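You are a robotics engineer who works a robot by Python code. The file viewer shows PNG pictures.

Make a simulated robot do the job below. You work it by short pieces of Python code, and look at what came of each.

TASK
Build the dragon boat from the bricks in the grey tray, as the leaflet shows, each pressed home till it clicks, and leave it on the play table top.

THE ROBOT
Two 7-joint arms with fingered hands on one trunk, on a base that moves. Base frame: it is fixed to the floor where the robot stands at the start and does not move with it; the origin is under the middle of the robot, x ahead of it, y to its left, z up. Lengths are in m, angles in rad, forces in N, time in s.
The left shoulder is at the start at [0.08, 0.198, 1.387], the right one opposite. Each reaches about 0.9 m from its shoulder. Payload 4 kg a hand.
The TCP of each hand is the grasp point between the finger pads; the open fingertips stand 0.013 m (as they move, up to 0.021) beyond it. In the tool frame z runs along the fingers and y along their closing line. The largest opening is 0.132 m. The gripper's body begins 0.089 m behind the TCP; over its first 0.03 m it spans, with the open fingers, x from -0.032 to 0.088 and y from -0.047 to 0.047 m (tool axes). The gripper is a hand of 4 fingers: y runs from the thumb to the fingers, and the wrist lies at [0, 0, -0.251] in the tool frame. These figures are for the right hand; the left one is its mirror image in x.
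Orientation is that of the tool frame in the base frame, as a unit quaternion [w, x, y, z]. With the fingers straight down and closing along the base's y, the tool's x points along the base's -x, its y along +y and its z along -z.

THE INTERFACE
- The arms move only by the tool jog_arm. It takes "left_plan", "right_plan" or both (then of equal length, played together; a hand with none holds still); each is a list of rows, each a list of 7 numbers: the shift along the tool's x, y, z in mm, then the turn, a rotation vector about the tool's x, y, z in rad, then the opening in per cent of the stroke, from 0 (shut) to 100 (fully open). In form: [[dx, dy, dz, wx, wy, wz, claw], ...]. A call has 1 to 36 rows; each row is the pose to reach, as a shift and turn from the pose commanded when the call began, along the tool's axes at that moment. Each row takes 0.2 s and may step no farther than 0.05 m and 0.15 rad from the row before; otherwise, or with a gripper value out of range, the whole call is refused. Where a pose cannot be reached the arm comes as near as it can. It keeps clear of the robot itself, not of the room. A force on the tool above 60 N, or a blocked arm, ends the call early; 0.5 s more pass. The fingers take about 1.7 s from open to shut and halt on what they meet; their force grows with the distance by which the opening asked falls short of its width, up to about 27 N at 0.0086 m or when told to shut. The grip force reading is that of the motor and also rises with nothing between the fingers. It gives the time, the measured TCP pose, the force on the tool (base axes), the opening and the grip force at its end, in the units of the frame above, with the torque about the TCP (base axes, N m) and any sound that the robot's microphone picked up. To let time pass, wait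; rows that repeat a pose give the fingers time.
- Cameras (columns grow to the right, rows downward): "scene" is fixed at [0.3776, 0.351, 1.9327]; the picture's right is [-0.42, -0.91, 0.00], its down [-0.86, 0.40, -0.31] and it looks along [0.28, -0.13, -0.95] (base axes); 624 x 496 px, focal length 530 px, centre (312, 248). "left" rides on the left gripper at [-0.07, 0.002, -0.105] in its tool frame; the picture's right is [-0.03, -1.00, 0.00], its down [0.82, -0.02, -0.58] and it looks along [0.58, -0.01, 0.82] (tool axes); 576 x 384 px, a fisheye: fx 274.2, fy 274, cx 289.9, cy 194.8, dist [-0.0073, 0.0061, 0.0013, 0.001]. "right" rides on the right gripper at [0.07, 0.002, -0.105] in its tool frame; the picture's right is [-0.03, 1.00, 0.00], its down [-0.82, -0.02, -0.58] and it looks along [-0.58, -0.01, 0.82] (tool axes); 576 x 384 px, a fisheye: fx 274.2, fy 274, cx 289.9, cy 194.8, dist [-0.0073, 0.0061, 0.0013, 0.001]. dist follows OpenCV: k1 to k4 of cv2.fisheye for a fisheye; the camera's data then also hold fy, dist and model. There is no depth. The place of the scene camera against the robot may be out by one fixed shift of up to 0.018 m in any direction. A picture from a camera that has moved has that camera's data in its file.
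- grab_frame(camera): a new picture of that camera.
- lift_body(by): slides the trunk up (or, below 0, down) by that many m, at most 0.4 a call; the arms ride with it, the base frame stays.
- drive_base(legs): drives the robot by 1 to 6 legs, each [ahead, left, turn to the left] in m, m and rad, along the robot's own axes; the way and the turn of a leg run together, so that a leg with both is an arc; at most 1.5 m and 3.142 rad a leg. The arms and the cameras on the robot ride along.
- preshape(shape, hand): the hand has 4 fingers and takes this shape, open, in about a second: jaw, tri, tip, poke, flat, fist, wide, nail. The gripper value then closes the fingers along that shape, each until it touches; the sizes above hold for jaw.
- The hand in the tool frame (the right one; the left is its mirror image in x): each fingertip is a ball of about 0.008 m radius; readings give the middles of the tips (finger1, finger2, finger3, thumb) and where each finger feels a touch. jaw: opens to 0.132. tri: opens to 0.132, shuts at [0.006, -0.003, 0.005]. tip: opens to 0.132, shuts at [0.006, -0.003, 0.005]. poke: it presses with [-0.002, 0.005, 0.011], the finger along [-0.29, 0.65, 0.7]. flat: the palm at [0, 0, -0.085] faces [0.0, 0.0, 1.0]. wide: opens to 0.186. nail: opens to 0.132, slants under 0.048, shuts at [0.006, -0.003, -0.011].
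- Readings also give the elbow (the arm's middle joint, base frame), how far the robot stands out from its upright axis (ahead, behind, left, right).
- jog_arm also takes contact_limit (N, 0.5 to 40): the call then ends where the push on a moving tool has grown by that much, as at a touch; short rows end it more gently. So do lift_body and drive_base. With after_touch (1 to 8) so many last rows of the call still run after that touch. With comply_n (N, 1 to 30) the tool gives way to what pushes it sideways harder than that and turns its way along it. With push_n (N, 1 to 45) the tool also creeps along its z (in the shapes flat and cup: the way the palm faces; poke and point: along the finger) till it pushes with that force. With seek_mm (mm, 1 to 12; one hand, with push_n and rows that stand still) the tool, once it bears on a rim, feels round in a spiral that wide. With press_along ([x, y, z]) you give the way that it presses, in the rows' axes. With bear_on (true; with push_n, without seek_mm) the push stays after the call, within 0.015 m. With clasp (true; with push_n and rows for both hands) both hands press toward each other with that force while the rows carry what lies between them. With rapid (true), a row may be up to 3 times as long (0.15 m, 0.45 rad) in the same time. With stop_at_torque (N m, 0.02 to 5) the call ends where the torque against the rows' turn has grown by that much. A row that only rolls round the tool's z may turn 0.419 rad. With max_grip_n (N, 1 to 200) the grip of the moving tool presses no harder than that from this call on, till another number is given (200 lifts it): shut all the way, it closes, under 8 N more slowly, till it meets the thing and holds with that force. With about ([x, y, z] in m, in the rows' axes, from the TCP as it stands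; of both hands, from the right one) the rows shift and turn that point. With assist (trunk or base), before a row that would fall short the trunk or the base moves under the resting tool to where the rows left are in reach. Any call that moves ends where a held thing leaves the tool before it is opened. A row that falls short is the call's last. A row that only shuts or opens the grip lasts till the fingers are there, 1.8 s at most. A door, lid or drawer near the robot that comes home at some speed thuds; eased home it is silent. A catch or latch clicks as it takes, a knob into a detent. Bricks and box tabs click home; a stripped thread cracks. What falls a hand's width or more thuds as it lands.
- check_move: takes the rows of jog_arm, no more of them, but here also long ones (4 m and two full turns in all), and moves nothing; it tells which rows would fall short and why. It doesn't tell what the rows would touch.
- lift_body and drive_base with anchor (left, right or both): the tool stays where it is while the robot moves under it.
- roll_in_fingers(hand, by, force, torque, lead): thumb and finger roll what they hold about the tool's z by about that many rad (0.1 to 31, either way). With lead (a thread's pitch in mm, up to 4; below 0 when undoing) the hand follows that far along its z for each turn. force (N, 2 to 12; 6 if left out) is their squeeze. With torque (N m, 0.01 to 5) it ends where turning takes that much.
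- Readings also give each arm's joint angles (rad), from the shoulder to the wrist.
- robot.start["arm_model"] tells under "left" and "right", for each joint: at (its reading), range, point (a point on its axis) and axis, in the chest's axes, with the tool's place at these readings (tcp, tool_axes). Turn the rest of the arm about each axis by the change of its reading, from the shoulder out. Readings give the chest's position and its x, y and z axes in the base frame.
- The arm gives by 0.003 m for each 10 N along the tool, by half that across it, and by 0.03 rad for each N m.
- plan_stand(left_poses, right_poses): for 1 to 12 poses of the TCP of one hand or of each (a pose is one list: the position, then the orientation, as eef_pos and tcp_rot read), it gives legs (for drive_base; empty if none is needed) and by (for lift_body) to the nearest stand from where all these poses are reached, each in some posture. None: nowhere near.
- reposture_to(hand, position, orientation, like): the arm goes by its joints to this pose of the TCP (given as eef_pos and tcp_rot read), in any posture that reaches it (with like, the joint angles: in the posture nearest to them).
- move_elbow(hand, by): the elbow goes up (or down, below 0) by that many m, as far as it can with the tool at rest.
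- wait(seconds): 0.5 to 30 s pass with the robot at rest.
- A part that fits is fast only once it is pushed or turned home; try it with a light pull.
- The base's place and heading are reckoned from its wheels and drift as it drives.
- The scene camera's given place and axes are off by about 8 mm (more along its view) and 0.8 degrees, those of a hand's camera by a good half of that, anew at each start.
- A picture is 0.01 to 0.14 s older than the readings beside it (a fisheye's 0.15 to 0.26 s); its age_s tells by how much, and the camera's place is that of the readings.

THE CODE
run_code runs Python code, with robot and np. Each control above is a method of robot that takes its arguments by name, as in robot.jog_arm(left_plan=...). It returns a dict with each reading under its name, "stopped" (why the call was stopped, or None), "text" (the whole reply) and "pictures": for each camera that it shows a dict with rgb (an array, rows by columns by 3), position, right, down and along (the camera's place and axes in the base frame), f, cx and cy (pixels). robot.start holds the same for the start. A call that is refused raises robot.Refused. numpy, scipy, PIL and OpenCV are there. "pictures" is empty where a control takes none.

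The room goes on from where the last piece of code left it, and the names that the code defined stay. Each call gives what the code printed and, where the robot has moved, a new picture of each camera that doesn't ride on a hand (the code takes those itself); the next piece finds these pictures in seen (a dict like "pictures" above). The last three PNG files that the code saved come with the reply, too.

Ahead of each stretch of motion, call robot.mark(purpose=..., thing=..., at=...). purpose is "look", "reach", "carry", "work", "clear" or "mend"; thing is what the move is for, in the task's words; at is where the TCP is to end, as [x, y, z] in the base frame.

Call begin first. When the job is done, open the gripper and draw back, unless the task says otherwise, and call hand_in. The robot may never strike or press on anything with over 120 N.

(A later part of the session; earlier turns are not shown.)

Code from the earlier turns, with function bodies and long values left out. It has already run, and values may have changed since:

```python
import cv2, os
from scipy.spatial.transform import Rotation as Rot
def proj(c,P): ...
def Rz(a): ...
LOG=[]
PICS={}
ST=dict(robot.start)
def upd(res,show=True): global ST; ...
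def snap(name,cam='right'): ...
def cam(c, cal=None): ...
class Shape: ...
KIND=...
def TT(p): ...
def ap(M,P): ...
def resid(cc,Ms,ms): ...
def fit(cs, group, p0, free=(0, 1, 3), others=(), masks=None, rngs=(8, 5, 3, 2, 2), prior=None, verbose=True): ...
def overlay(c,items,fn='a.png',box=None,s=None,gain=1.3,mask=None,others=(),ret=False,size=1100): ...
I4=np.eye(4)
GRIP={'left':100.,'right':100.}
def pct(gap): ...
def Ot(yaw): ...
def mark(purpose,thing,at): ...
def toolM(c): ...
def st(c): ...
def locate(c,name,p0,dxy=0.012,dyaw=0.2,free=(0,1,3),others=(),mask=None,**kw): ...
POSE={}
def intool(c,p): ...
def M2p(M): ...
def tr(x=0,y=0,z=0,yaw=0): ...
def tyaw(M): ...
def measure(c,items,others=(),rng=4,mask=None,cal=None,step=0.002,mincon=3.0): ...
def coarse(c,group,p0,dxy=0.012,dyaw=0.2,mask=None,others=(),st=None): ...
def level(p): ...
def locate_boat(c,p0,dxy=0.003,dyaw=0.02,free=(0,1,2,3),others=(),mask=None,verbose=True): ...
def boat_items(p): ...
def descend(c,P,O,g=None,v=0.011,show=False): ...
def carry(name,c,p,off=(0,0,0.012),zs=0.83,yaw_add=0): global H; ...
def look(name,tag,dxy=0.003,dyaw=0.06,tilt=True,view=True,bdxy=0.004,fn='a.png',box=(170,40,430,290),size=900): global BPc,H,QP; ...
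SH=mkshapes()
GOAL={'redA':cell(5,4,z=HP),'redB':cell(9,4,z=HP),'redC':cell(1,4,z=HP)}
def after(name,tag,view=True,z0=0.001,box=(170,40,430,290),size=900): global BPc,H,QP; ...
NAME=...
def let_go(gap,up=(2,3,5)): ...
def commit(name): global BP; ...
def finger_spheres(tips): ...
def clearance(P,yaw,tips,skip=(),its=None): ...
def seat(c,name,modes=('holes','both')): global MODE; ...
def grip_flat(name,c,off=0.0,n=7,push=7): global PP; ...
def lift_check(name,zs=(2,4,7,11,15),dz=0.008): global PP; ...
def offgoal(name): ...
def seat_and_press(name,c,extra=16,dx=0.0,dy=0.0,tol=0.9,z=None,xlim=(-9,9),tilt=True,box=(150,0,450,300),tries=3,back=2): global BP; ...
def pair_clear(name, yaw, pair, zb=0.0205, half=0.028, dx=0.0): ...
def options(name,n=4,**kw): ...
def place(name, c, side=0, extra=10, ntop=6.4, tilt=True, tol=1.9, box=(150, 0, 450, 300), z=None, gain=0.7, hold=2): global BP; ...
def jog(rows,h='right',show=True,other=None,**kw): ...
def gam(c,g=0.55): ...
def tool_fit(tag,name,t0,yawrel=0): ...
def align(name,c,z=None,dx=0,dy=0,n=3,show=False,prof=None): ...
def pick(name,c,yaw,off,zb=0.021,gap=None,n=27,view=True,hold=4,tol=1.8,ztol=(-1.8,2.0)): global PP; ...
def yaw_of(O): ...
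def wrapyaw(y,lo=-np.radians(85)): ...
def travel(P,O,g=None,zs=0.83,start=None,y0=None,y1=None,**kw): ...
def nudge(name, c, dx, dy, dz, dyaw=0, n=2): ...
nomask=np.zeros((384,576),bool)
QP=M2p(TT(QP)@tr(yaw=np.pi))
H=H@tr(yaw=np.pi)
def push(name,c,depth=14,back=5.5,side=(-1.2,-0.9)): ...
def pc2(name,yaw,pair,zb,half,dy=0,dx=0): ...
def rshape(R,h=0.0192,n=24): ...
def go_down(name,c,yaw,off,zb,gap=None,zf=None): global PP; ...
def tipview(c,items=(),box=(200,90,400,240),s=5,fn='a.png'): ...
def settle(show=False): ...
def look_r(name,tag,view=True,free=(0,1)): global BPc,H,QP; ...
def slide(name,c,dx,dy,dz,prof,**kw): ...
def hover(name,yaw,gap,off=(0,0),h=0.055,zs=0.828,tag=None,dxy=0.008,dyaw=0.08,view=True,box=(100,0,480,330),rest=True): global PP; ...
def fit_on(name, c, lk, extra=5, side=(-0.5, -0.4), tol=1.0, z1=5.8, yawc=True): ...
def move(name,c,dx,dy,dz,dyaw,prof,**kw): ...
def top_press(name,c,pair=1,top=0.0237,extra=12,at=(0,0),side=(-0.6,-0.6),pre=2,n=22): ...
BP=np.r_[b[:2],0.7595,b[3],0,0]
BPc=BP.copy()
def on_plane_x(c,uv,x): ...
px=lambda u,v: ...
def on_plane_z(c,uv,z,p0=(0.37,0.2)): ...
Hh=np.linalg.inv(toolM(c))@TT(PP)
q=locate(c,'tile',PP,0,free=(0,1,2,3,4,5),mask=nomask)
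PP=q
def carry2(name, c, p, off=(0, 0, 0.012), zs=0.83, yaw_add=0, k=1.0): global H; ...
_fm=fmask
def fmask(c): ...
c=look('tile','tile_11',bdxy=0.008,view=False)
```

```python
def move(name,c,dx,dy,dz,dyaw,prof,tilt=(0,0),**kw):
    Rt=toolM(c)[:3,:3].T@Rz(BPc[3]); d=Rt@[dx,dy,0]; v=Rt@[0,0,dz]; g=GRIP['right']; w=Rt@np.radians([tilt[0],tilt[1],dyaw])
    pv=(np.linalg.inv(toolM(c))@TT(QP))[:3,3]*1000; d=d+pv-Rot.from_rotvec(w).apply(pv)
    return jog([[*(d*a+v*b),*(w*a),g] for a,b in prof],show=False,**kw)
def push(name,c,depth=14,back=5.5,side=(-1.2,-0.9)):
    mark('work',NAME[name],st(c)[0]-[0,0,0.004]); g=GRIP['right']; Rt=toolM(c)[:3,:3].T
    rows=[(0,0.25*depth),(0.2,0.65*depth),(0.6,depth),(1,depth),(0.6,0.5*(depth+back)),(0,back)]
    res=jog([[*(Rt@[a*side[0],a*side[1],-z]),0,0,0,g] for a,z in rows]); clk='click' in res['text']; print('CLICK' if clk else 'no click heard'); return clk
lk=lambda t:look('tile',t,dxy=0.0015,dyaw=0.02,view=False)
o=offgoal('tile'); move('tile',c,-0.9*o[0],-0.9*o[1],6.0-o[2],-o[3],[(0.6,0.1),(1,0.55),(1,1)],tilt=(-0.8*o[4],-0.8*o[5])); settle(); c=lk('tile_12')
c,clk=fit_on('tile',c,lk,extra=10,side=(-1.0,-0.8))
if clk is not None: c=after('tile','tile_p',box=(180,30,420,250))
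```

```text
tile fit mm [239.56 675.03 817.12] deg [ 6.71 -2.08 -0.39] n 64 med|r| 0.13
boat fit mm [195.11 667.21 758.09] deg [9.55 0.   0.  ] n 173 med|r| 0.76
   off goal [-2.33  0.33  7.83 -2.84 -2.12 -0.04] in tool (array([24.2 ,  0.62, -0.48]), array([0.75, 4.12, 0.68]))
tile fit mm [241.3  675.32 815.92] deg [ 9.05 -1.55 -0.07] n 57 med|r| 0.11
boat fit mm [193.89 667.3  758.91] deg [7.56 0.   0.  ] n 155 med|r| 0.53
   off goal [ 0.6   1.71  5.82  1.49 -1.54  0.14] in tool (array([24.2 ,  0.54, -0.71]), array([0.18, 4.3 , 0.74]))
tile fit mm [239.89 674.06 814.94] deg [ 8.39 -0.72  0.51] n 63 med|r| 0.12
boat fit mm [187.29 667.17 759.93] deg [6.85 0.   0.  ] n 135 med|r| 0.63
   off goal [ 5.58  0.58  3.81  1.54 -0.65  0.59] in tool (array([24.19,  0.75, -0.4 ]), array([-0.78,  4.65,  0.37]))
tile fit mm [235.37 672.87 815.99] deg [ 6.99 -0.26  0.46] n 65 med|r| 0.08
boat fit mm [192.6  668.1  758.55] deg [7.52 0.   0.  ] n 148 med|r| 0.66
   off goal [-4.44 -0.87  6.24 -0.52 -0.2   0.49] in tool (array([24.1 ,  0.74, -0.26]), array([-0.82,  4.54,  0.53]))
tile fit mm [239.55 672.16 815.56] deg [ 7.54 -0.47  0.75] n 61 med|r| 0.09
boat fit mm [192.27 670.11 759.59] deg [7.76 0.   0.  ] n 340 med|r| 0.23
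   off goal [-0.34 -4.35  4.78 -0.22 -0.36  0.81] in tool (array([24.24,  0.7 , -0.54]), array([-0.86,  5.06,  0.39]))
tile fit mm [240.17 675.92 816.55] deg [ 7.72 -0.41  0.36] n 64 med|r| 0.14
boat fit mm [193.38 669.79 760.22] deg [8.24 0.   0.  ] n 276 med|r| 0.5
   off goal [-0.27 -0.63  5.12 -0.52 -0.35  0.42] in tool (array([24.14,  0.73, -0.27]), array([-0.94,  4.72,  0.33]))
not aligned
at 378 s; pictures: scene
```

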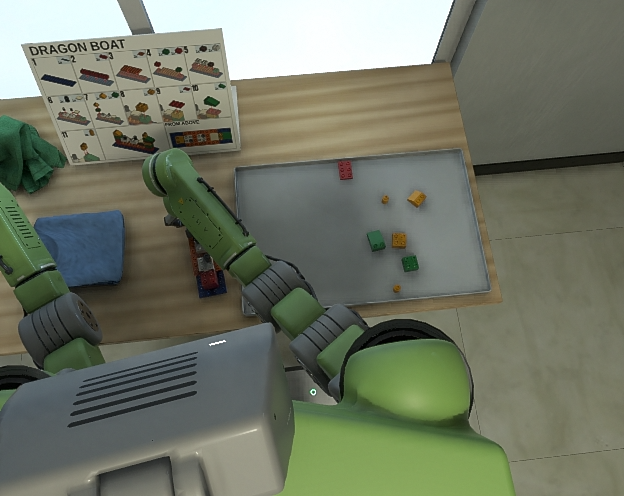

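```python
BP=np.r_[0.1918,0.66975,0.7595,np.radians(7.6),0,0]
_look=look
def look(name,tag,**kw):
    global BP
    c=_look(name,tag,**kw); BP=level(BPc); BP[2]=0.7595; return c
c=look('tile','tile_13',dxy=0.0015,dyaw=0.02,bdxy=0.005,box=(180,0,420,250))
```

```text
tile fit mm [240.15 675.87 816.58] deg [ 7.59 -0.59  0.34] n 64 med|r| 0.13
boat fit mm [193.04 670.49 760.84] deg [7.65 0.   0.  ] n 435 med|r| 0.33
   off goal [-0.05 -0.94  4.54 -0.06 -0.54  0.42] in tool (array([24.17,  0.68, -0.3 ]), array([-0.75,  4.72,  0.45]))
at 378 s; pictures: a.png
```

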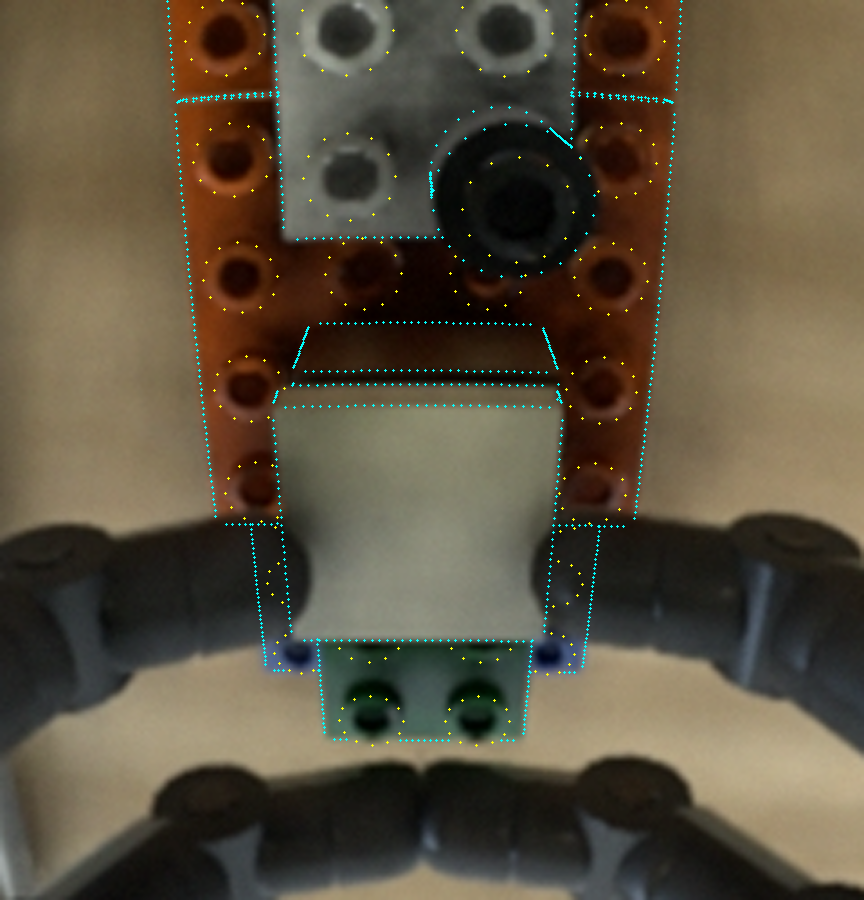

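```python
o=offgoal('tile'); move('tile',c,0,0.7,-2.0,0,[(1,0.4),(1,1)]); settle(); c=lk('tile_14'); print(ST['right_force']); o=offgoal('tile')
if np.hypot(o[0],o[1])<1.0:
    clk=push('tile',c,depth=o[2]+11,back=o[2]+2.5,side=(-1.0,-0.8)); settle(); c=after('tile','tile_p',box=(180,30,420,250))
```

```text
tile fit mm [239.25 677.22 814.81] deg [7.89 0.37 0.98] n 63 med|r| 0.13
boat fit mm [192.43 670.89 759.64] deg [7.44 0.   0.  ] n 438 med|r| 0.26
   off goal [-0.22  0.21  3.98  0.45  0.5   0.93] in tool (array([24.25,  0.83, -0.61]), array([-1.79,  5.14,  0.12]))
[0.4, -0.4, 3.6]
clock: 381.0 | right_force: [-1.6, -1.6, 7.0] | right_moment: [-0.03, 0.16, -0.05] | right_finger_gap: 0.0119 | right_finger_force: 14.2 | right_fingertips: [[0.0176, 0.0207, -0.0119], [-0.0183, 0.0065, -0.0115], [-0.0181, -0.0063, -0.0109], [0.0175, -0.0203, -0.0112]] | right_touch: [[0.0174, 0.0162, -0.0062], -, -, [0.0148, -0.0152, -0.0058]] | right joints allow a turn about the tool's z of: [1.571, -4.538] | heard: click | stops so far: 1
   tcp(table) [0.2624 0.6796 0.8111] yaw -11.33 zaxis [ 0.0647 -0.0366 -0.9972] q [-0.602, 0.574, 0.134, 0.974, 2.429, 1.995, 1.398]
CLICK
boat fit mm [192.43 671.46 759.51] deg [7.79 0.   0.  ] n 443 med|r| 0.32
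   off goal [ 0.01  0.12  0.2   1.03 -0.11  0.17] in tool (array([23.44,  0.91, -2.32]), array([-1.13,  4.33, -0.81])) score 47
at 382 s; pictures: scene, a.png
```

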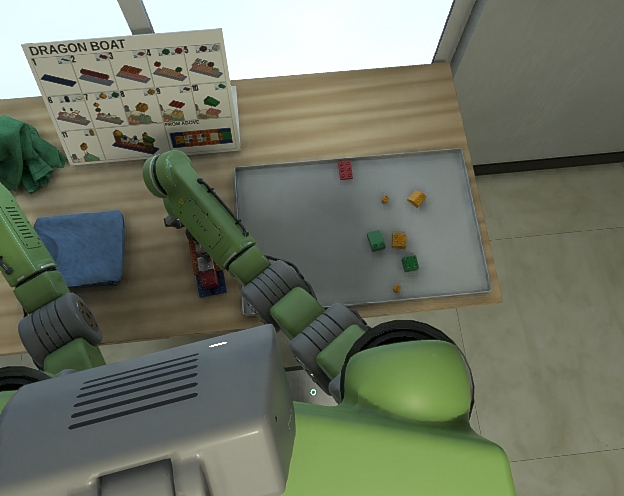

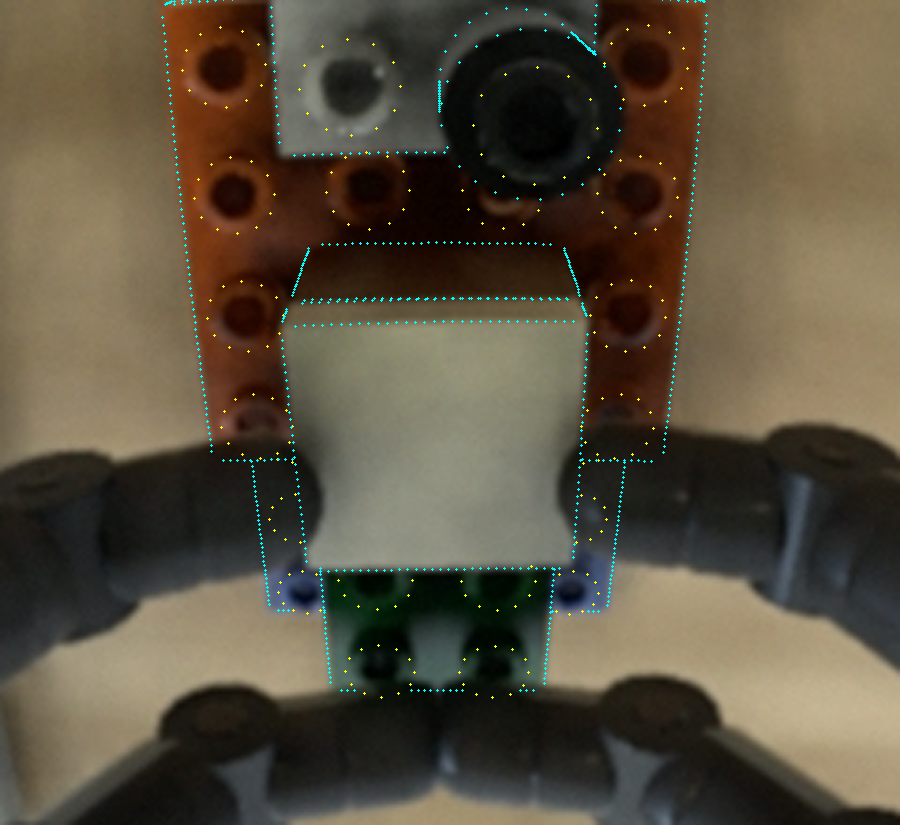

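```python
LAST='tile'; commit('tile'); g=pct(0.042)
mark('clear',NAME['tile'],st(c)[0]+[0,0,0.05]); Rt=toolM(c)[:3,:3].T
jog([[*(Rt@[0,0,z]),0,0,0,gg] for z,gg in[(2.5,0),(3,g),(4,g),(14,g),(36,60),(54,80)]],show=False)
res=robot.preshape(shape='jaw',hand='right'); LOG.append(res['text']); upd(res,False); GRIP['right']=100
yw=POSE['greenB'][3]+np.pi/2
c=hover('greenB',yw,0.042,off=(-0.018,0),zs=0.858,h=0.05)
```

```text
greenB fit mm [110.46 197.42 763.49] deg [-84.32   0.     0.  ] n 135 med|r| 0.24
greenB fit mm [110.19 197.39 763.99] deg [-84.35   0.     0.  ] n 135 med|r| 0.21
(array([-16.46,   0.59,  49.17]), array([-0.05,  0.09, 90.73])) gap 0.041 q [0.567, -0.36, 0.688, 1.553, 2.229, 2.403, 0.005]
at 390 s; pictures: scene, a.png
```

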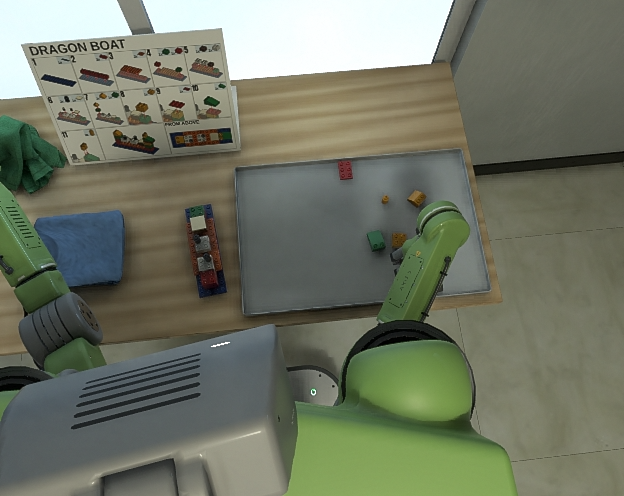

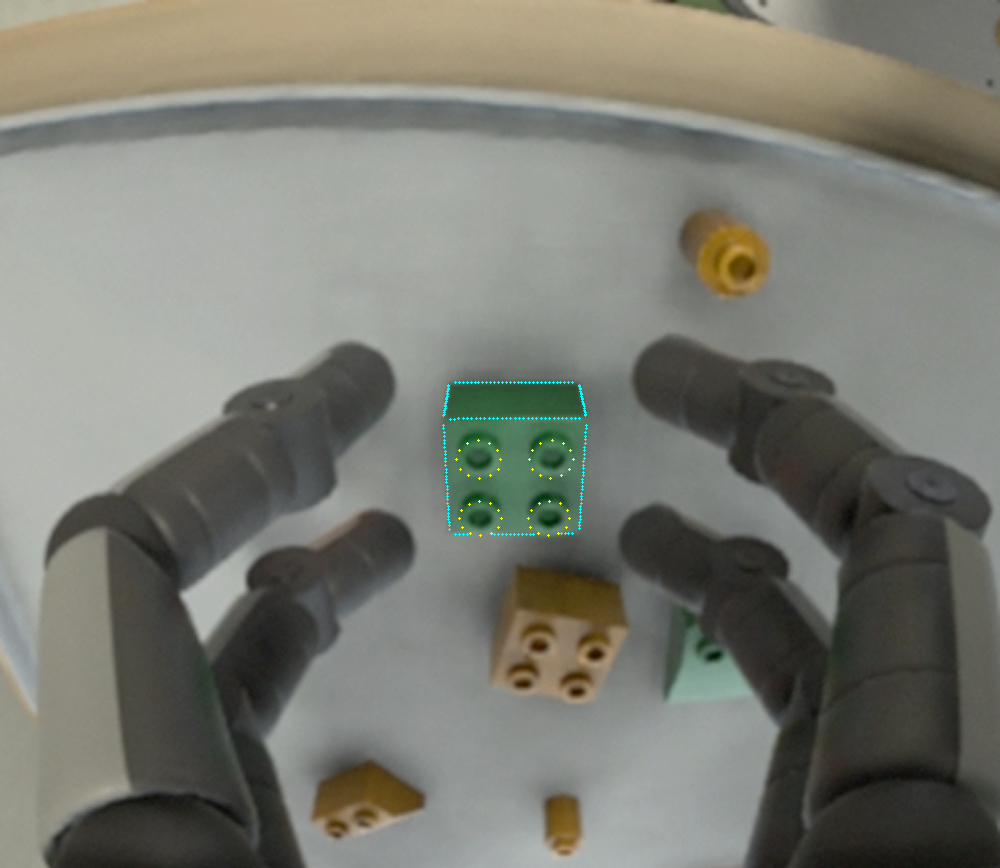

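```python
POSE['greenB']=PP.copy()
for nm in('coneB','gold'):
    q=locate(c,nm,np.r_[POSE[nm][:2],PP[2],POSE[nm][3:]],0.005,0 if nm=='coneB' else 0.04,free=(0,1) if nm=='coneB' else (0,1,3)); POSE[nm][:2]=q[:2]; POSE[nm][3]=q[3]
yw=PP[3]+np.pi/2; print(pc2('greenB',yw,-1,0.020,0.0285))
def pick2(name,c,yaw,off,zb,n=27,hold=5,gap=None,ztol=2.2):
    global PP
    sh=SH[KIND[name]]; fr=(0,1,2) if sh.rnd else (0,1,2,3)
    descend(c,PP[:3]+Rz(yaw)@[off[0],off[1],0]+[0,0,zb],Ot(yaw),None if gap is None else pct(gap)); g=GRIP['right']
    for i in range(3):
        settle(); c=snap(name+'_1'); PP=locate(c,name,PP,0.004,0 if sh.rnd else 0.02,free=fr); t,r=intool(c,PP); print('open',t,r,ST['right_force'])
        d=np.array([t[0]-off[0]*1000,t[1]+off[1]*1000-0.5,t[2]-zb*1000])
        if abs(d[0])<2.2 and abs(d[1])<2.5 and abs(d[2])<ztol: break
        if i==2: print('not on target'); return c
        d*=0.8; print('corrected by',d); jog([[*d,0,0,0,g]]*2,show=False)
    jog([[0,0,0,0,0,0,0]]*hold,max_grip_n=n,show=False); settle(True)
    c=snap(name+'_2'); PP=locate(c,name,PP,0.005,0 if sh.rnd else 0.1,free=fr); print('held',intool(c,PP))
    overlay(gam(c,0.7),[(sh,TT(PP))],'a.png',gain=1.25,box=(180,50,420,270),size=900)
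    return c
c=pick2('greenB',c,yw,(-0.018,0),0.020)
```

```text
coneB fit mm [ 53.63 236.41 763.99] deg [-41.72   0.     0.  ] n 64 med|r| 0.33
gold fit mm [168.02 215.46 763.99] deg [-98.88   0.     0.  ] n 154 med|r| 0.19
[('coneB', 3.4), ('wall', 34.0)]
greenB fit mm [111.63 199.06 762.34] deg [-84.51   0.     0.  ] n 133 med|r| 0.22
open [-18.99  -0.26  20.27] [-0.02 -0.08 90.04] [0.0, -0.1, 0.1]
clock: 398.1 | right_force: [-0.8, -0.4, -0.3] | right_mean force: [0.04, -0.3, 0.27] | right_moment: [0.0, 0.02, 0.02] | right_finger_gap: 0.0076 | right_finger_force: 27.1 | right_fingertips: [[0.0188, 0.0051, 0.0033], [-0.0183, 0.021, 0.0046], [-0.0182, -0.0204, 0.0057], [0.0188, -0.0035, 0.0034]] | right_touch: [-, [-0.018, 0.0157, 0.0051], [-0.0183, -0.0161, 0.0055], -] | stops so far: 1
   tcp(table) [0.0925 0.1985 0.7825] yaw -13.67 zaxis [-0.0042 -0.0015 -1.    ] q [0.567, -0.33, 0.592, 1.548, 2.313, 2.278, 0.108]
greenB fit mm [110.93 200.1  764.54] deg [-84.29   0.     0.  ] n 77 med|r| 0.14
held (array([-18.38,   0.96,  18.06]), array([-0.03, -0.08, 89.81]))
at 398 s; pictures: scene, a.png
```

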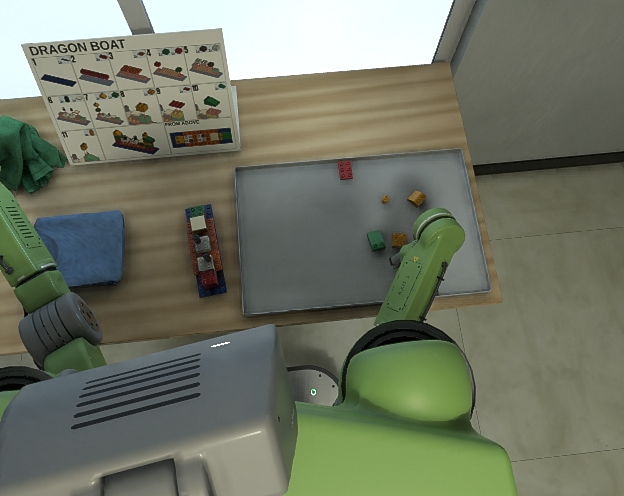

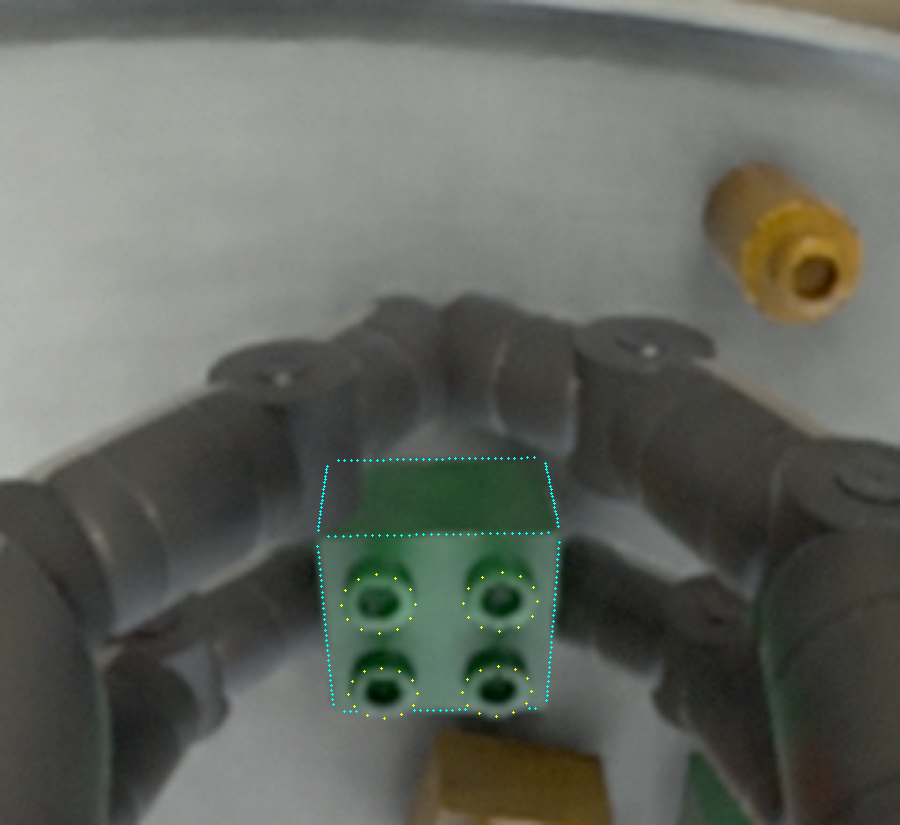

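```python
PP[3]+=np.pi/2
mark('carry',NAME['greenB'],(TT(BP)@GOAL['greenB'])[:3,3]+[-0.018,0,0.019])
carry('greenB',c,PP,off=(-0.004,0,0.012),zs=0.845); settle()
c=look('greenB','greenB_5',box=(150,20,450,320),bdxy=0.006)
```

```text
target yaw 7.6
clock: 402.0 | right_force: [0.4, 0.6, 0.6] | right_moment: [0.0, 0.01, 0.0] | right_finger_gap: 0.0076 | right_finger_force: 26.9 | right_fingertips: [[0.0188, 0.0051, 0.0033], [-0.0183, 0.021, 0.0046], [-0.0182, -0.0204, 0.0057], [0.0188, -0.0035, 0.0034]] | right_touch: [-, [-0.0186, 0.0156, 0.0047], [-0.0182, -0.0163, 0.0055], -] | right joints allow a turn about the tool's z of: [1.92, -4.538] | stops so far: 1
   tcp(table) [0.0912 0.6556 0.8362] yaw -11.25 zaxis [ 0.0002  0.002  -1.    ] q [-0.773, 0.026, 0.394, 1.55, 2.087, 2.587, 1.18]
greenB fit mm [109.97 659.79 817.6 ] deg [ 7.8  -0.29 -0.28] n 76 med|r| 0.11
boat fit mm [190.83 673.09 759.28] deg [7.89 0.   0.  ] n 539 med|r| 0.24
   off goal [-2.81 -2.08 13.52 -0.08 -0.33 -0.24] in tool (array([-17.98,   0.77,  17.27]), array([ 0.33, -0.21,  0.11]))
at 403 s; pictures: scene, a.png
```

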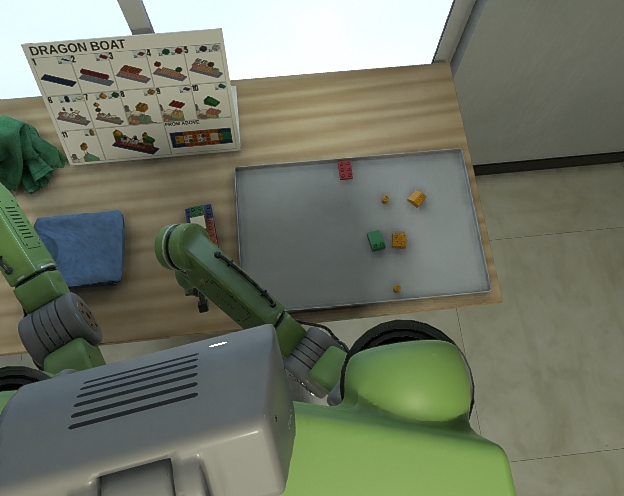

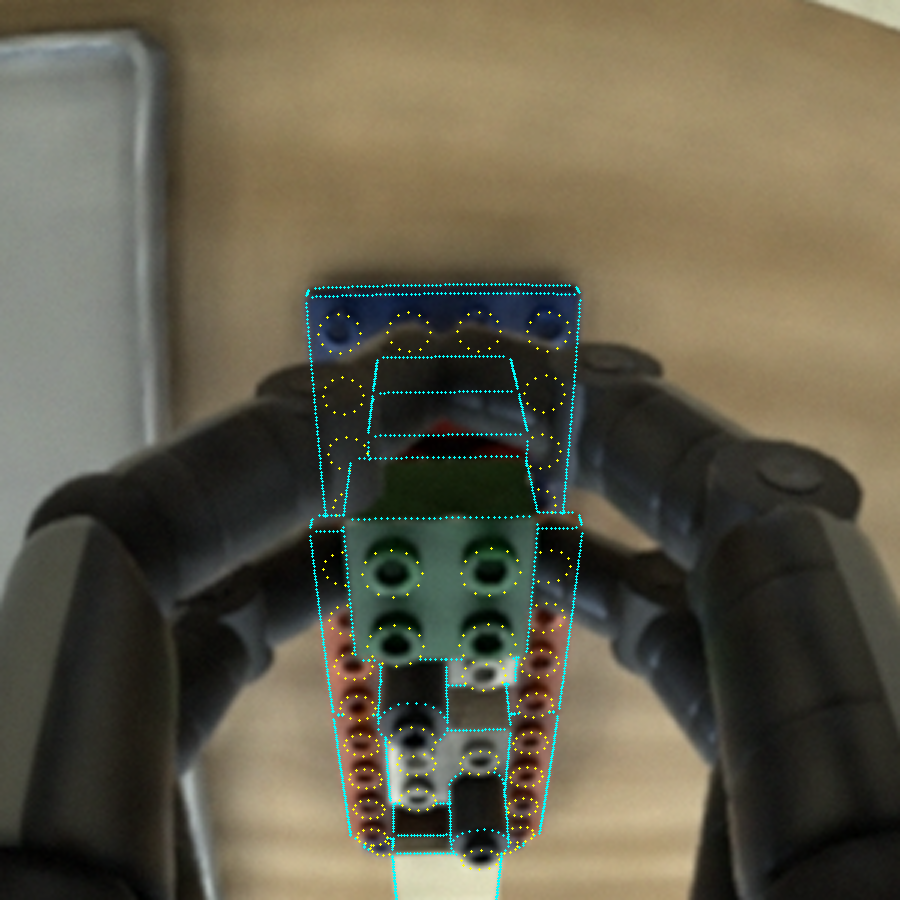

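```python
lk=lambda t:look('greenB',t,dxy=0.0015,dyaw=0.02,view=False)
o=offgoal('greenB'); move('greenB',c,(-1.3-o[0])*0.9,-0.9*o[1],5.4-o[2],-o[3],[(0.6,0.15),(1,0.6),(1,1)]); settle(); c=lk('greenB_6'); print(ST['right_force'])
def fit_on(name,c,lk,extra=10,side=(-1.0,-0.8),tol=1.1):
    for i in range(4):
        o=offgoal(name); lat=np.hypot(o[0],o[1]); F=ST['right_mean force'][2]; dy=0 if SH[KIND[name]].rnd else -0.8*o[3]
        if (o[2]<4.4 and lat<tol) or (o[2]<3.2 and lat<1.8) or (o[2]<5.6 and lat<0.6): break
        if i==3: print('not aligned'); return c,None
        if o[2]>8: move(name,c,-0.9*o[0],-0.9*o[1],5.6-o[2],dy,[(0.7,0.15),(1,0.6),(1,1)])
        elif F<1.2 and lat<1.8: move(name,c,-0.85*o[0],-0.75*o[1],min(2.9-o[2],-1),dy,[(1,0.3),(1,1)])
        else: move(name,c,-0.85*o[0],-0.8*o[1],(F/2.5+0.5) if F>=1.2 else min(0,5.0-o[2]),dy,[(0.5,1),(1,1)])
        settle(); c=lk(f'{name}_f{i}'); print('   F',ST['right_mean force'])
    clk=push(name,c,depth=o[2]+extra,back=o[2]+1.0,side=side); settle(); return c,clk
c,clk=fit_on('greenB',c,lk,extra=10)
if clk is not None: c=after('greenB','greenB_p',box=(180,60,420,300))
```

```text
greenB fit mm [111.29 662.4  810.36] deg [ 8.09  0.46 -0.34] n 75 med|r| 0.12
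boat fit mm [191.33 673.18 759.6 ] deg [7.88 0.   0.  ] n 532 med|r| 0.23
   off goal [-1.67  0.3   5.96  0.21  0.41 -0.4 ] in tool (array([-18.22,   1.04,  17.47]), array([-0.33, -0.38, -0.16]))
[-0.2, -0.2, 0.0]
greenB fit mm [112.64 661.82 807.31] deg [7.68 0.04 0.41] n 76 med|r| 0.11
boat fit mm [191.49 672.22 758.69] deg [7.72 0.   0.  ] n 535 med|r| 0.24
   off goal [-0.42  0.29  3.83 -0.04  0.09  0.41] in tool (array([-17.87,   0.99,  17.2 ]), array([-0.07,  0.47,  0.15]))
   F [-0.49, 0.71, 1.51]
clock: 410.6 | right_force: [-0.9, 0.1, 4.5] | right_moment: [-0.03, -0.05, -0.01] | right_finger_gap: 0.0081 | right_finger_force: 27.0 | right_fingertips: [[0.0188, 0.0051, 0.0033], [-0.0172, 0.0199, 0.0032], [-0.0185, -0.0202, 0.0046], [0.0188, -0.0035, 0.0034]] | right_touch: [-, [-0.0175, 0.0161, 0.0042], [-0.0181, -0.0163, 0.0041], -] | right joints allow a turn about the tool's z of: [1.745, -4.538] | heard: click | stops so far: 1
   tcp(table) [0.0949 0.6586 0.8217] yaw -11.25 zaxis [ 0.0078 -0.0028 -1.    ] q [-0.773, 0.058, 0.33, 1.545, 2.162, 2.487, 1.258]
CLICK
boat fit mm [191.38 674.   759.56] deg [7.8 0.  0. ] n 543 med|r| 0.26
   off goal [ 0.24  0.36 -0.11  0.04  0.45 -0.86] in tool (array([-18.72,   1.  ,  16.97]), array([-0.35, -0.53,  0.03])) score 38
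at 411 s; pictures: scene, a.png
```

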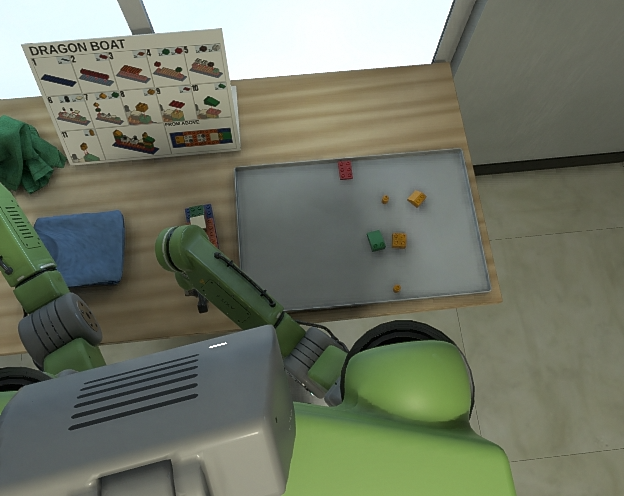

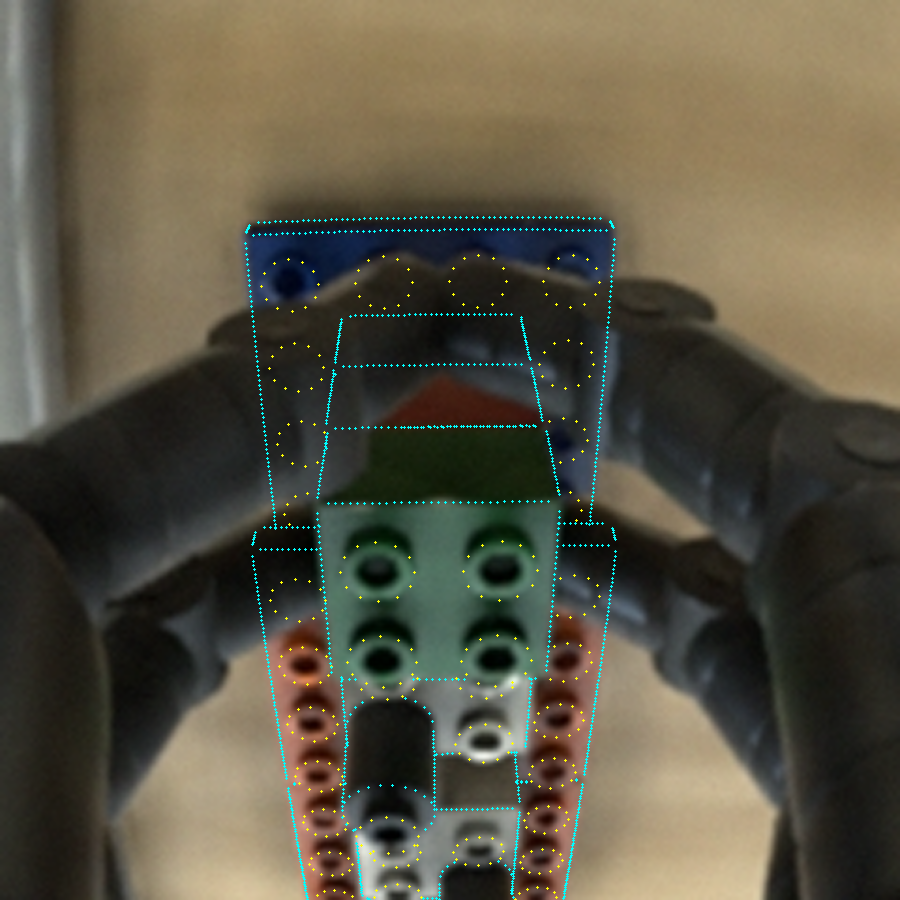

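```python
LAST='greenB'; commit('greenB')
let_go(0.043,up=(1.5,2,2.5))
c=hover('yslope',POSE['yslope'][3],0.043,off=(-0.0205,0),zs=0.862,h=0.05)
```

```text
yslope fit mm [273.22 157.55 763.49] deg [43.41  0.    0.  ] n 119 med|r| 0.24
yslope fit mm [273.19 157.52 763.59] deg [43.41  0.    0.  ] n 119 med|r| 0.23
(array([-20.41,  -0.06,  49.14]), array([-0.18, -0.06,  0.52])) gap 0.0433 q [0.492, 0.281, 0.51, 0.92, 2.421, 2.107, -0.38]
at 417 s; pictures: scene, a.png
```

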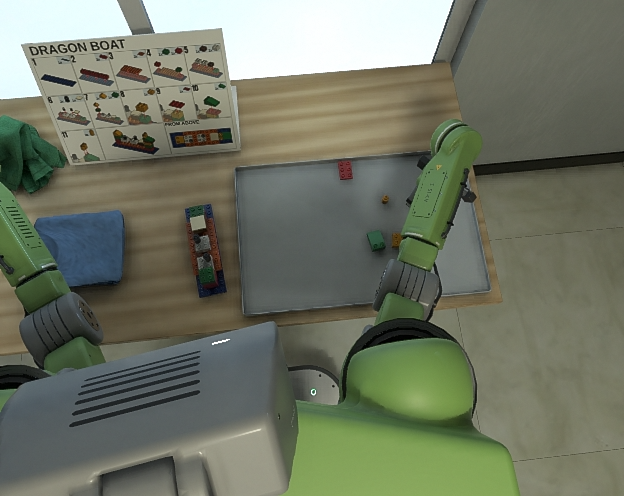

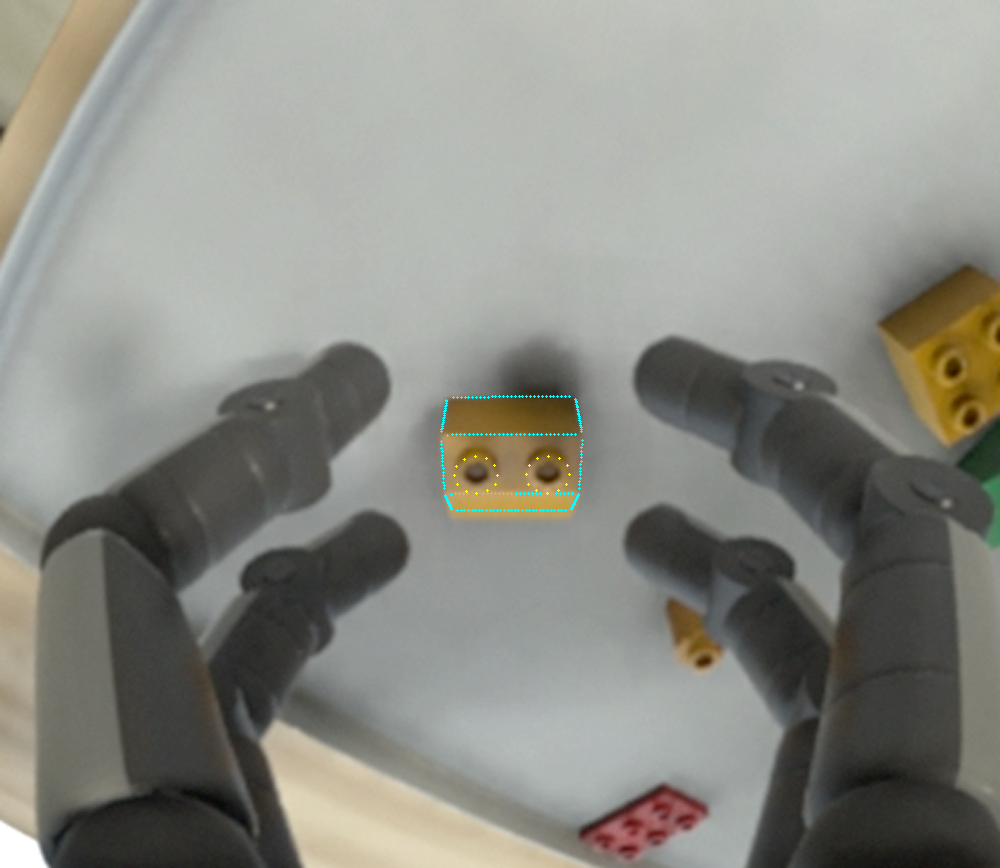

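```python
def slope_shape(kind,lip):
    s=SH[kind]; V=s.V.copy(); k=(V[:,2]>0.001)&(V[:,2]<0.012); V[k,2]=lip; return Shape(V,s.studs)
def score(c,s,q):
    ms=measure(c,[(s,TT(q))],(),2,fmask(c)); r=resid(cam(c),[TT(q)],ms); w=np.concatenate([m[4] for m in ms]); return (w*np.exp(-(r/np.maximum(w,1e-6)/0.5)**2)).sum()
for kind,nm,tags in[('s2','yslope',['yslope_0','whiteB_0']),('s3','gslope',['whiteA_0'])]:
    for tag in tags:
        cc=PICS[tag]; out=[]
        for lip in(0.0034,0.005,0.0064,0.0075,0.009):
            s=slope_shape(kind,lip); q=coarse(cc,[(s,I4)],POSE[nm],0.005,0.03,mask=fmask(cc)); q=fit(cc,[(s,I4)],q,free=(0,1,2,3),rngs=(3,2,2),masks=fmask(cc),verbose=False); out.append(round(float(score(cc,s,q)),1))
        print(nm,tag,out)
```

```text
yslope yslope_0 [63.8, 70.2, 86.5, 84.0, 67.6]
yslope whiteB_0 [78.3, 85.6, 88.3, 83.0, 83.0]
gslope whiteA_0 [61.9, 63.2, 63.9, 63.8, 61.9]
at 417 s; pictures: none, as the robot has not moved
```

```python
SH['s2']=slope_shape('s2',0.0064); SH['s3']=slope_shape('s3',0.0064)
PP=locate(c,'yslope',PP,0,free=(0,1,2,3))
c=pick2('yslope',c,PP[3],(-0.020,0),0.0185)
```

```text
yslope fit mm [273.44 157.65 763.11] deg [43.04  0.    0.  ] n 130 med|r| 0.18
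yslope fit mm [272.88 157.99 763.11] deg [43.18  0.    0.  ] n 126 med|r| 0.23
open [-19.13   0.28  18.31] [ 0.05  0.2  -0.24] [-0.1, 1.0, -0.4]
clock: 425.7 | right_force: [-0.3, 0.5, -0.7] | right_mean force: [-0.07, 0.24, 0.01] | right_moment: [0.0, -0.01, 0.0] | right_finger_gap: 0.0062 | right_finger_force: 26.9 | right_fingertips: [[0.0178, 0.0066, 0.0042], [-0.0181, 0.0223, 0.0035], [-0.0183, -0.0189, 0.0035], [0.0186, -0.0017, 0.0045]] | right_touch: [-, [-0.0184, 0.0172, 0.004], [-0.0177, -0.0138, 0.0045], -] | stops so far: 1
   tcp(table) [0.2589 0.1444 0.781 ] yaw 23.9 zaxis [ 0.0035  0.0028 -1.    ] q [0.49, 0.323, 0.417, 0.883, 2.494, 1.983, -0.297]
yslope fit mm [269.13 157.71 768.52] deg [43.15  0.    0.  ] n 55 med|r| 0.31
held (array([-16.21,   2.63,  12.99]), array([ 0.05,  0.2 , -0.21]))
at 426 s; pictures: scene, a.png
```

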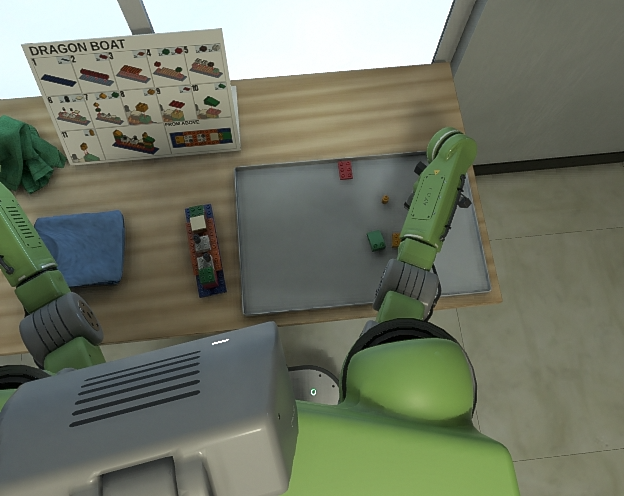

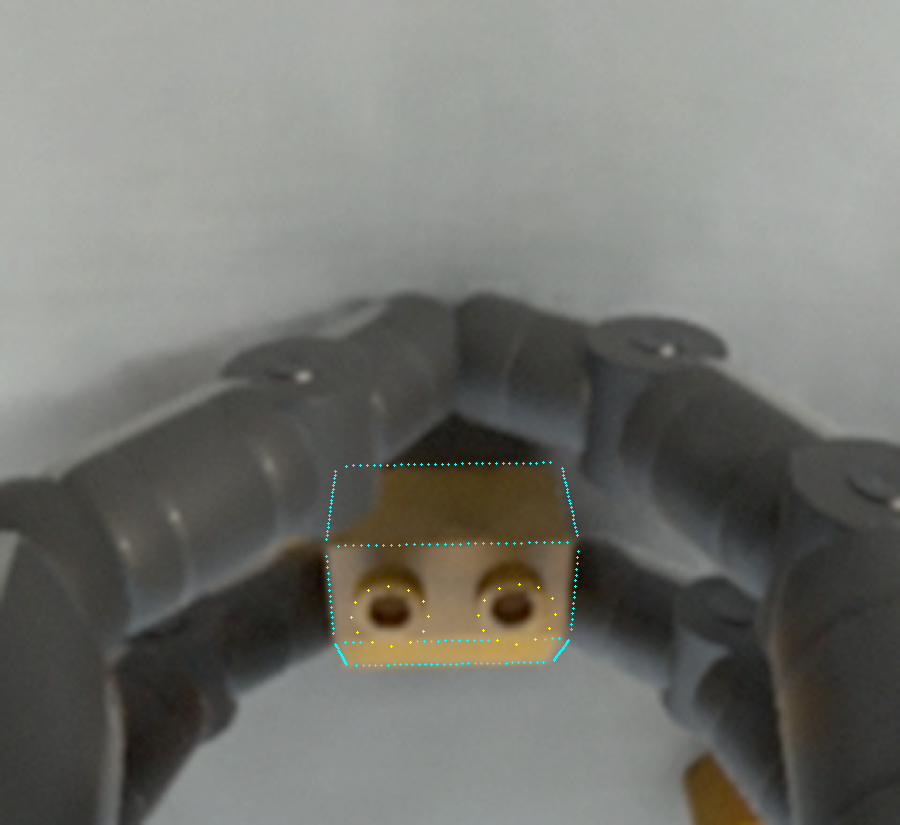

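```python
q0=np.r_[ap(toolM(c),[-0.019,0.0024,0.0172]),PP[3],0,0]
for mode in('both','holes','edges'):
    MODE=mode
    q=locate(c,'yslope',q0,0,free=(0,1,2,3),mask=nomask); print(mode,intool(c,q))
MODE='both'
q=locate(c,'yslope',q0,0,free=(0,1,2,3),mask=nomask)
q2=locate(c,'yslope',q,0,free=(0,1,2,3,4,5),mask=nomask); print(intool(c,q2))
overlay(gam(c,0.7),[(SH['s2'],TT(q))],'a.png',gain=1.25,box=(240,140,360,250),size=900)
```

```text
yslope fit mm [270.88 158.83 765.63] deg [43.03  0.    0.  ] n 117 med|r| 0.28
both (array([-18.25,   2.26,  15.89]), array([ 0.05,  0.2 , -0.09]))
yslope fit mm [271.3  159.48 764.13] deg [43.68  0.    0.  ] n 24 med|r| 0.02
holes (array([-19.  ,   2.45,  17.39]), array([ 0.05,  0.2 , -0.73]))
yslope fit mm [270.98 158.92 765.76] deg [43.11  0.    0.  ] n 93 med|r| 0.3
edges (array([-18.38,   2.26,  15.76]), array([ 0.05,  0.2 , -0.17]))
yslope fit mm [270.88 158.83 765.63] deg [43.03  0.    0.  ] n 117 med|r| 0.28
yslope fit mm [271.4  159.13 765.44] deg [43.27  0.61 -1.59] n 117 med|r| 0.18
(array([-18.83,   2.13,  16.08]), array([ 0.68, -1.38, -0.33]))
at 426 s; pictures: a.png
```

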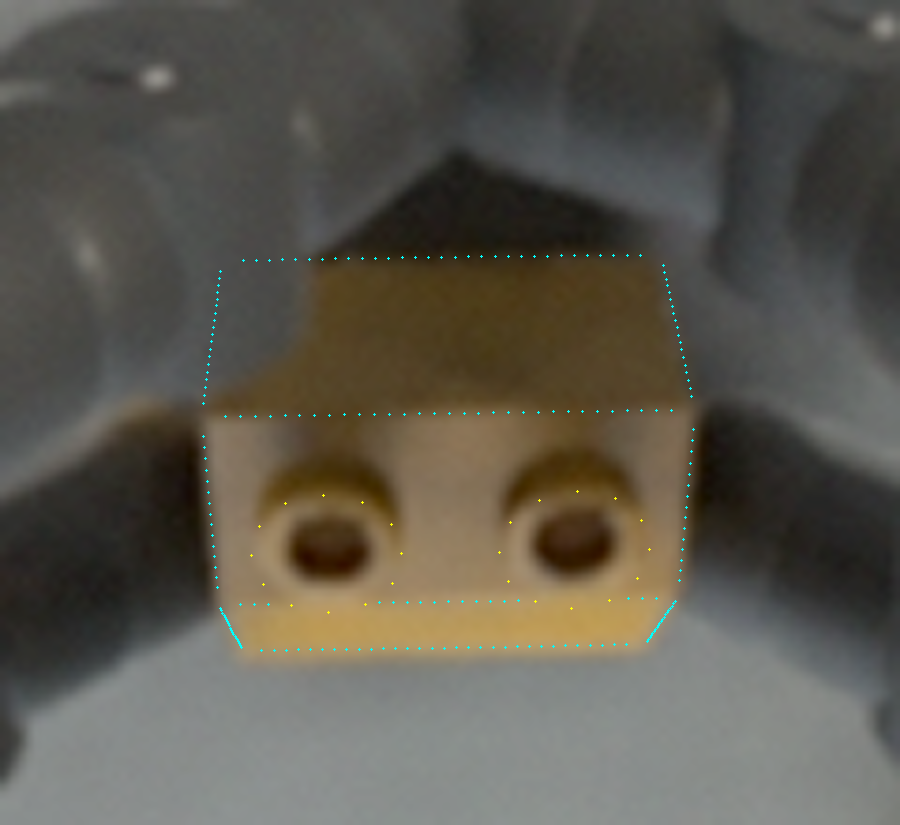

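```python
PP=q.copy(); PP[:3]=ap(toolM(c),[-0.0187,0.0023,0.0166])
def look_n(name,tag,view=False,bdxy=0.004,box=(180,60,420,300),free=(0,1,3),mask=None):
    global H,BPc,QP,BP
    c=snap(tag); s=SH[KIND[name]]; p=M2p(toolM(c)@H)
    p=fit(c,[(s,I4)],p,free=free,rngs=(3,2,2),masks=nomask if mask is None else mask,verbose=False)
    b=locate_boat(c,BP,bdxy,0.02,others=[(s,TT(p))]); BPc=b; QP=p; BP=level(b); BP[2]=0.7595
    print('   off goal',offgoal(name).round(2),'in tool',intool(c,p))
    if view: overlay(gam(c,0.8),boat_items(b)+[(s,TT(p))],'a.png',gain=1.4,box=box,size=900)
    return c
mark('carry',NAME['yslope'],(TT(BP)@GOAL['yslope'])[:3,3]+[-0.019,0,0.017])
carry('yslope',c,PP,off=(-0.001,0,0.012),zs=0.858); settle()
c=look_n('yslope','yslope_5',view=True,bdxy=0.006)
```

```text
target yaw 7.7
clock: 430.6 | right_force: [1.0, -0.2, 0.0] | right_moment: [0.01, 0.01, -0.02] | right_finger_gap: 0.0062 | right_finger_force: 27.4 | right_fingertips: [[0.0178, 0.0066, 0.0042], [-0.0181, 0.0223, 0.0035], [-0.0183, -0.0189, 0.0035], [0.0186, -0.0017, 0.0045]] | right_touch: [-, [-0.0174, 0.0173, 0.004], [-0.0188, -0.0136, 0.0043], -] | right joints allow a turn about the tool's z of: [1.92, -4.538] | stops so far: 1
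   tcp(table) [0.0939 0.659  0.8528] yaw -11.36 zaxis [ 0.0002  0.002  -1.    ] q [-0.771, 0.007, 0.487, 1.499, 2.042, 2.644, 1.134]
boat fit mm [191.94 672.36 761.14] deg [7.8 0.  0. ] n 572 med|r| 0.24
   off goal [ 0.24  1.93 13.55 -0.16  0.08  0.27] in tool (array([-18.97,   2.23,  16.6 ]), array([0.05, 0.2 , 0.11]))
at 431 s; pictures: scene, a.png
```

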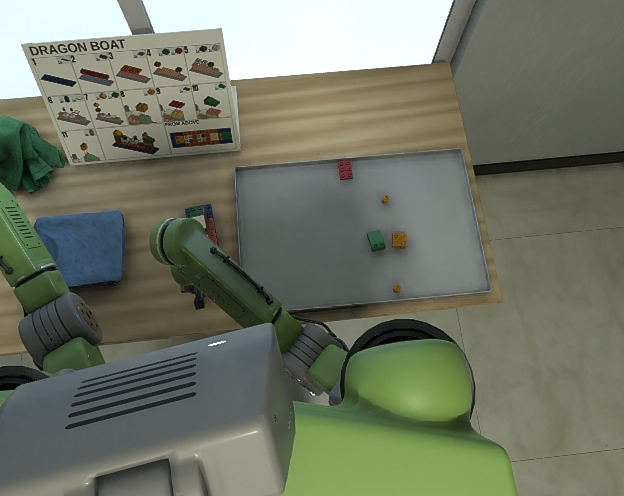

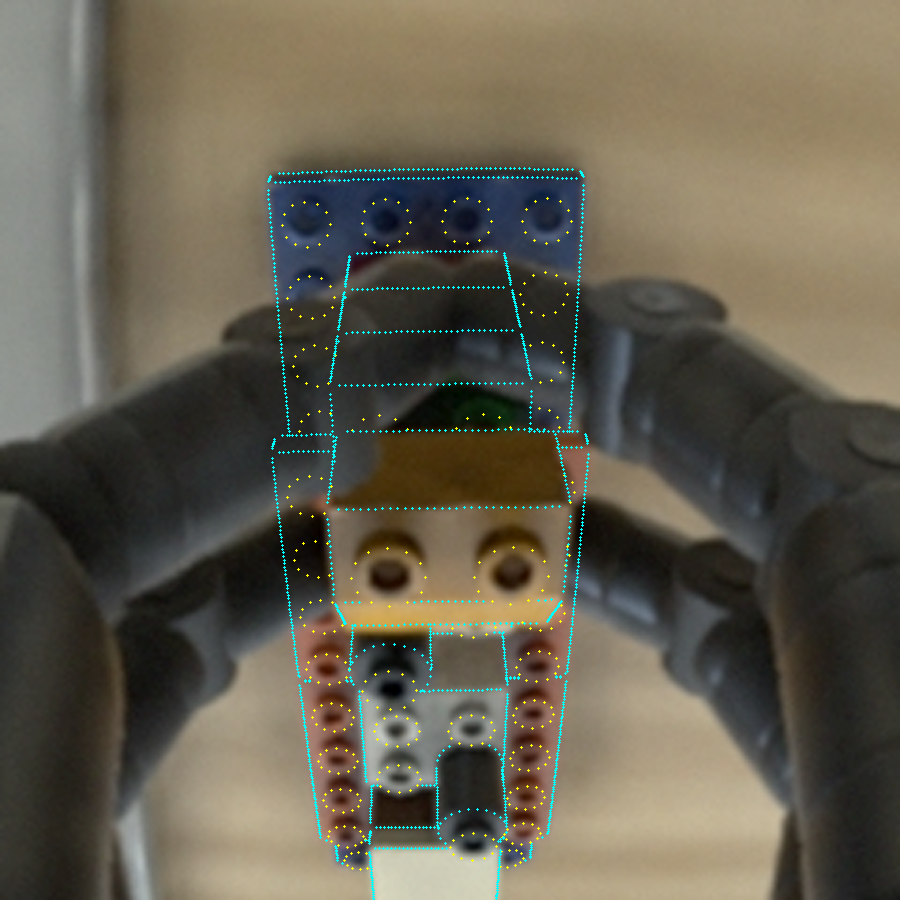

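```python
c,clk=fit_on('yslope',c,lambda t:look_n('yslope',t),extra=10)
c=look_n('yslope','yslope_p',view=True,free=(0,1,2,3))
```

```text
boat fit mm [190.57 672.87 760.22] deg [7.74 0.   0.  ] n 591 med|r| 0.26
   off goal [-0.08 -0.36  4.65  0.36  0.04  0.29] in tool (array([-18.94,   2.28,  16.6 ]), array([ 0.05,  0.2 , -0.38]))
   F [-0.32, -0.03, -0.27]
clock: 436.5 | right_force: [-0.5, 0.0, 1.3] | right_moment: [-0.03, 0.0, 0.0] | right_finger_gap: 0.0064 | right_finger_force: 26.3 | right_fingertips: [[0.0178, 0.0066, 0.0042], [-0.0181, 0.0223, 0.0035], [-0.0183, -0.0189, 0.0035], [0.0186, -0.0017, 0.0045]] | right_touch: [-, [-0.0176, 0.0171, 0.0042], [-0.0176, -0.0141, 0.0037], -] | right joints allow a turn about the tool's z of: [1.92, -4.538] | heard: click | stops so far: 1
   tcp(table) [0.0947 0.6582 0.84  ] yaw -11.48 zaxis [ 0.002  -0.0002 -1.    ] q [-0.77, 0.021, 0.424, 1.518, 2.107, 2.564, 1.199]
CLICK
boat fit mm [191.49 673.9  759.71] deg [7.88 0.   0.  ] n 597 med|r| 0.25
   off goal [-0.87  0.19  1.08  0.3   0.2   0.27] in tool (array([-18.13,   2.11,  14.72]), array([ 0.05,  0.2 , -0.43]))
at 437 s; pictures: scene, a.png
```

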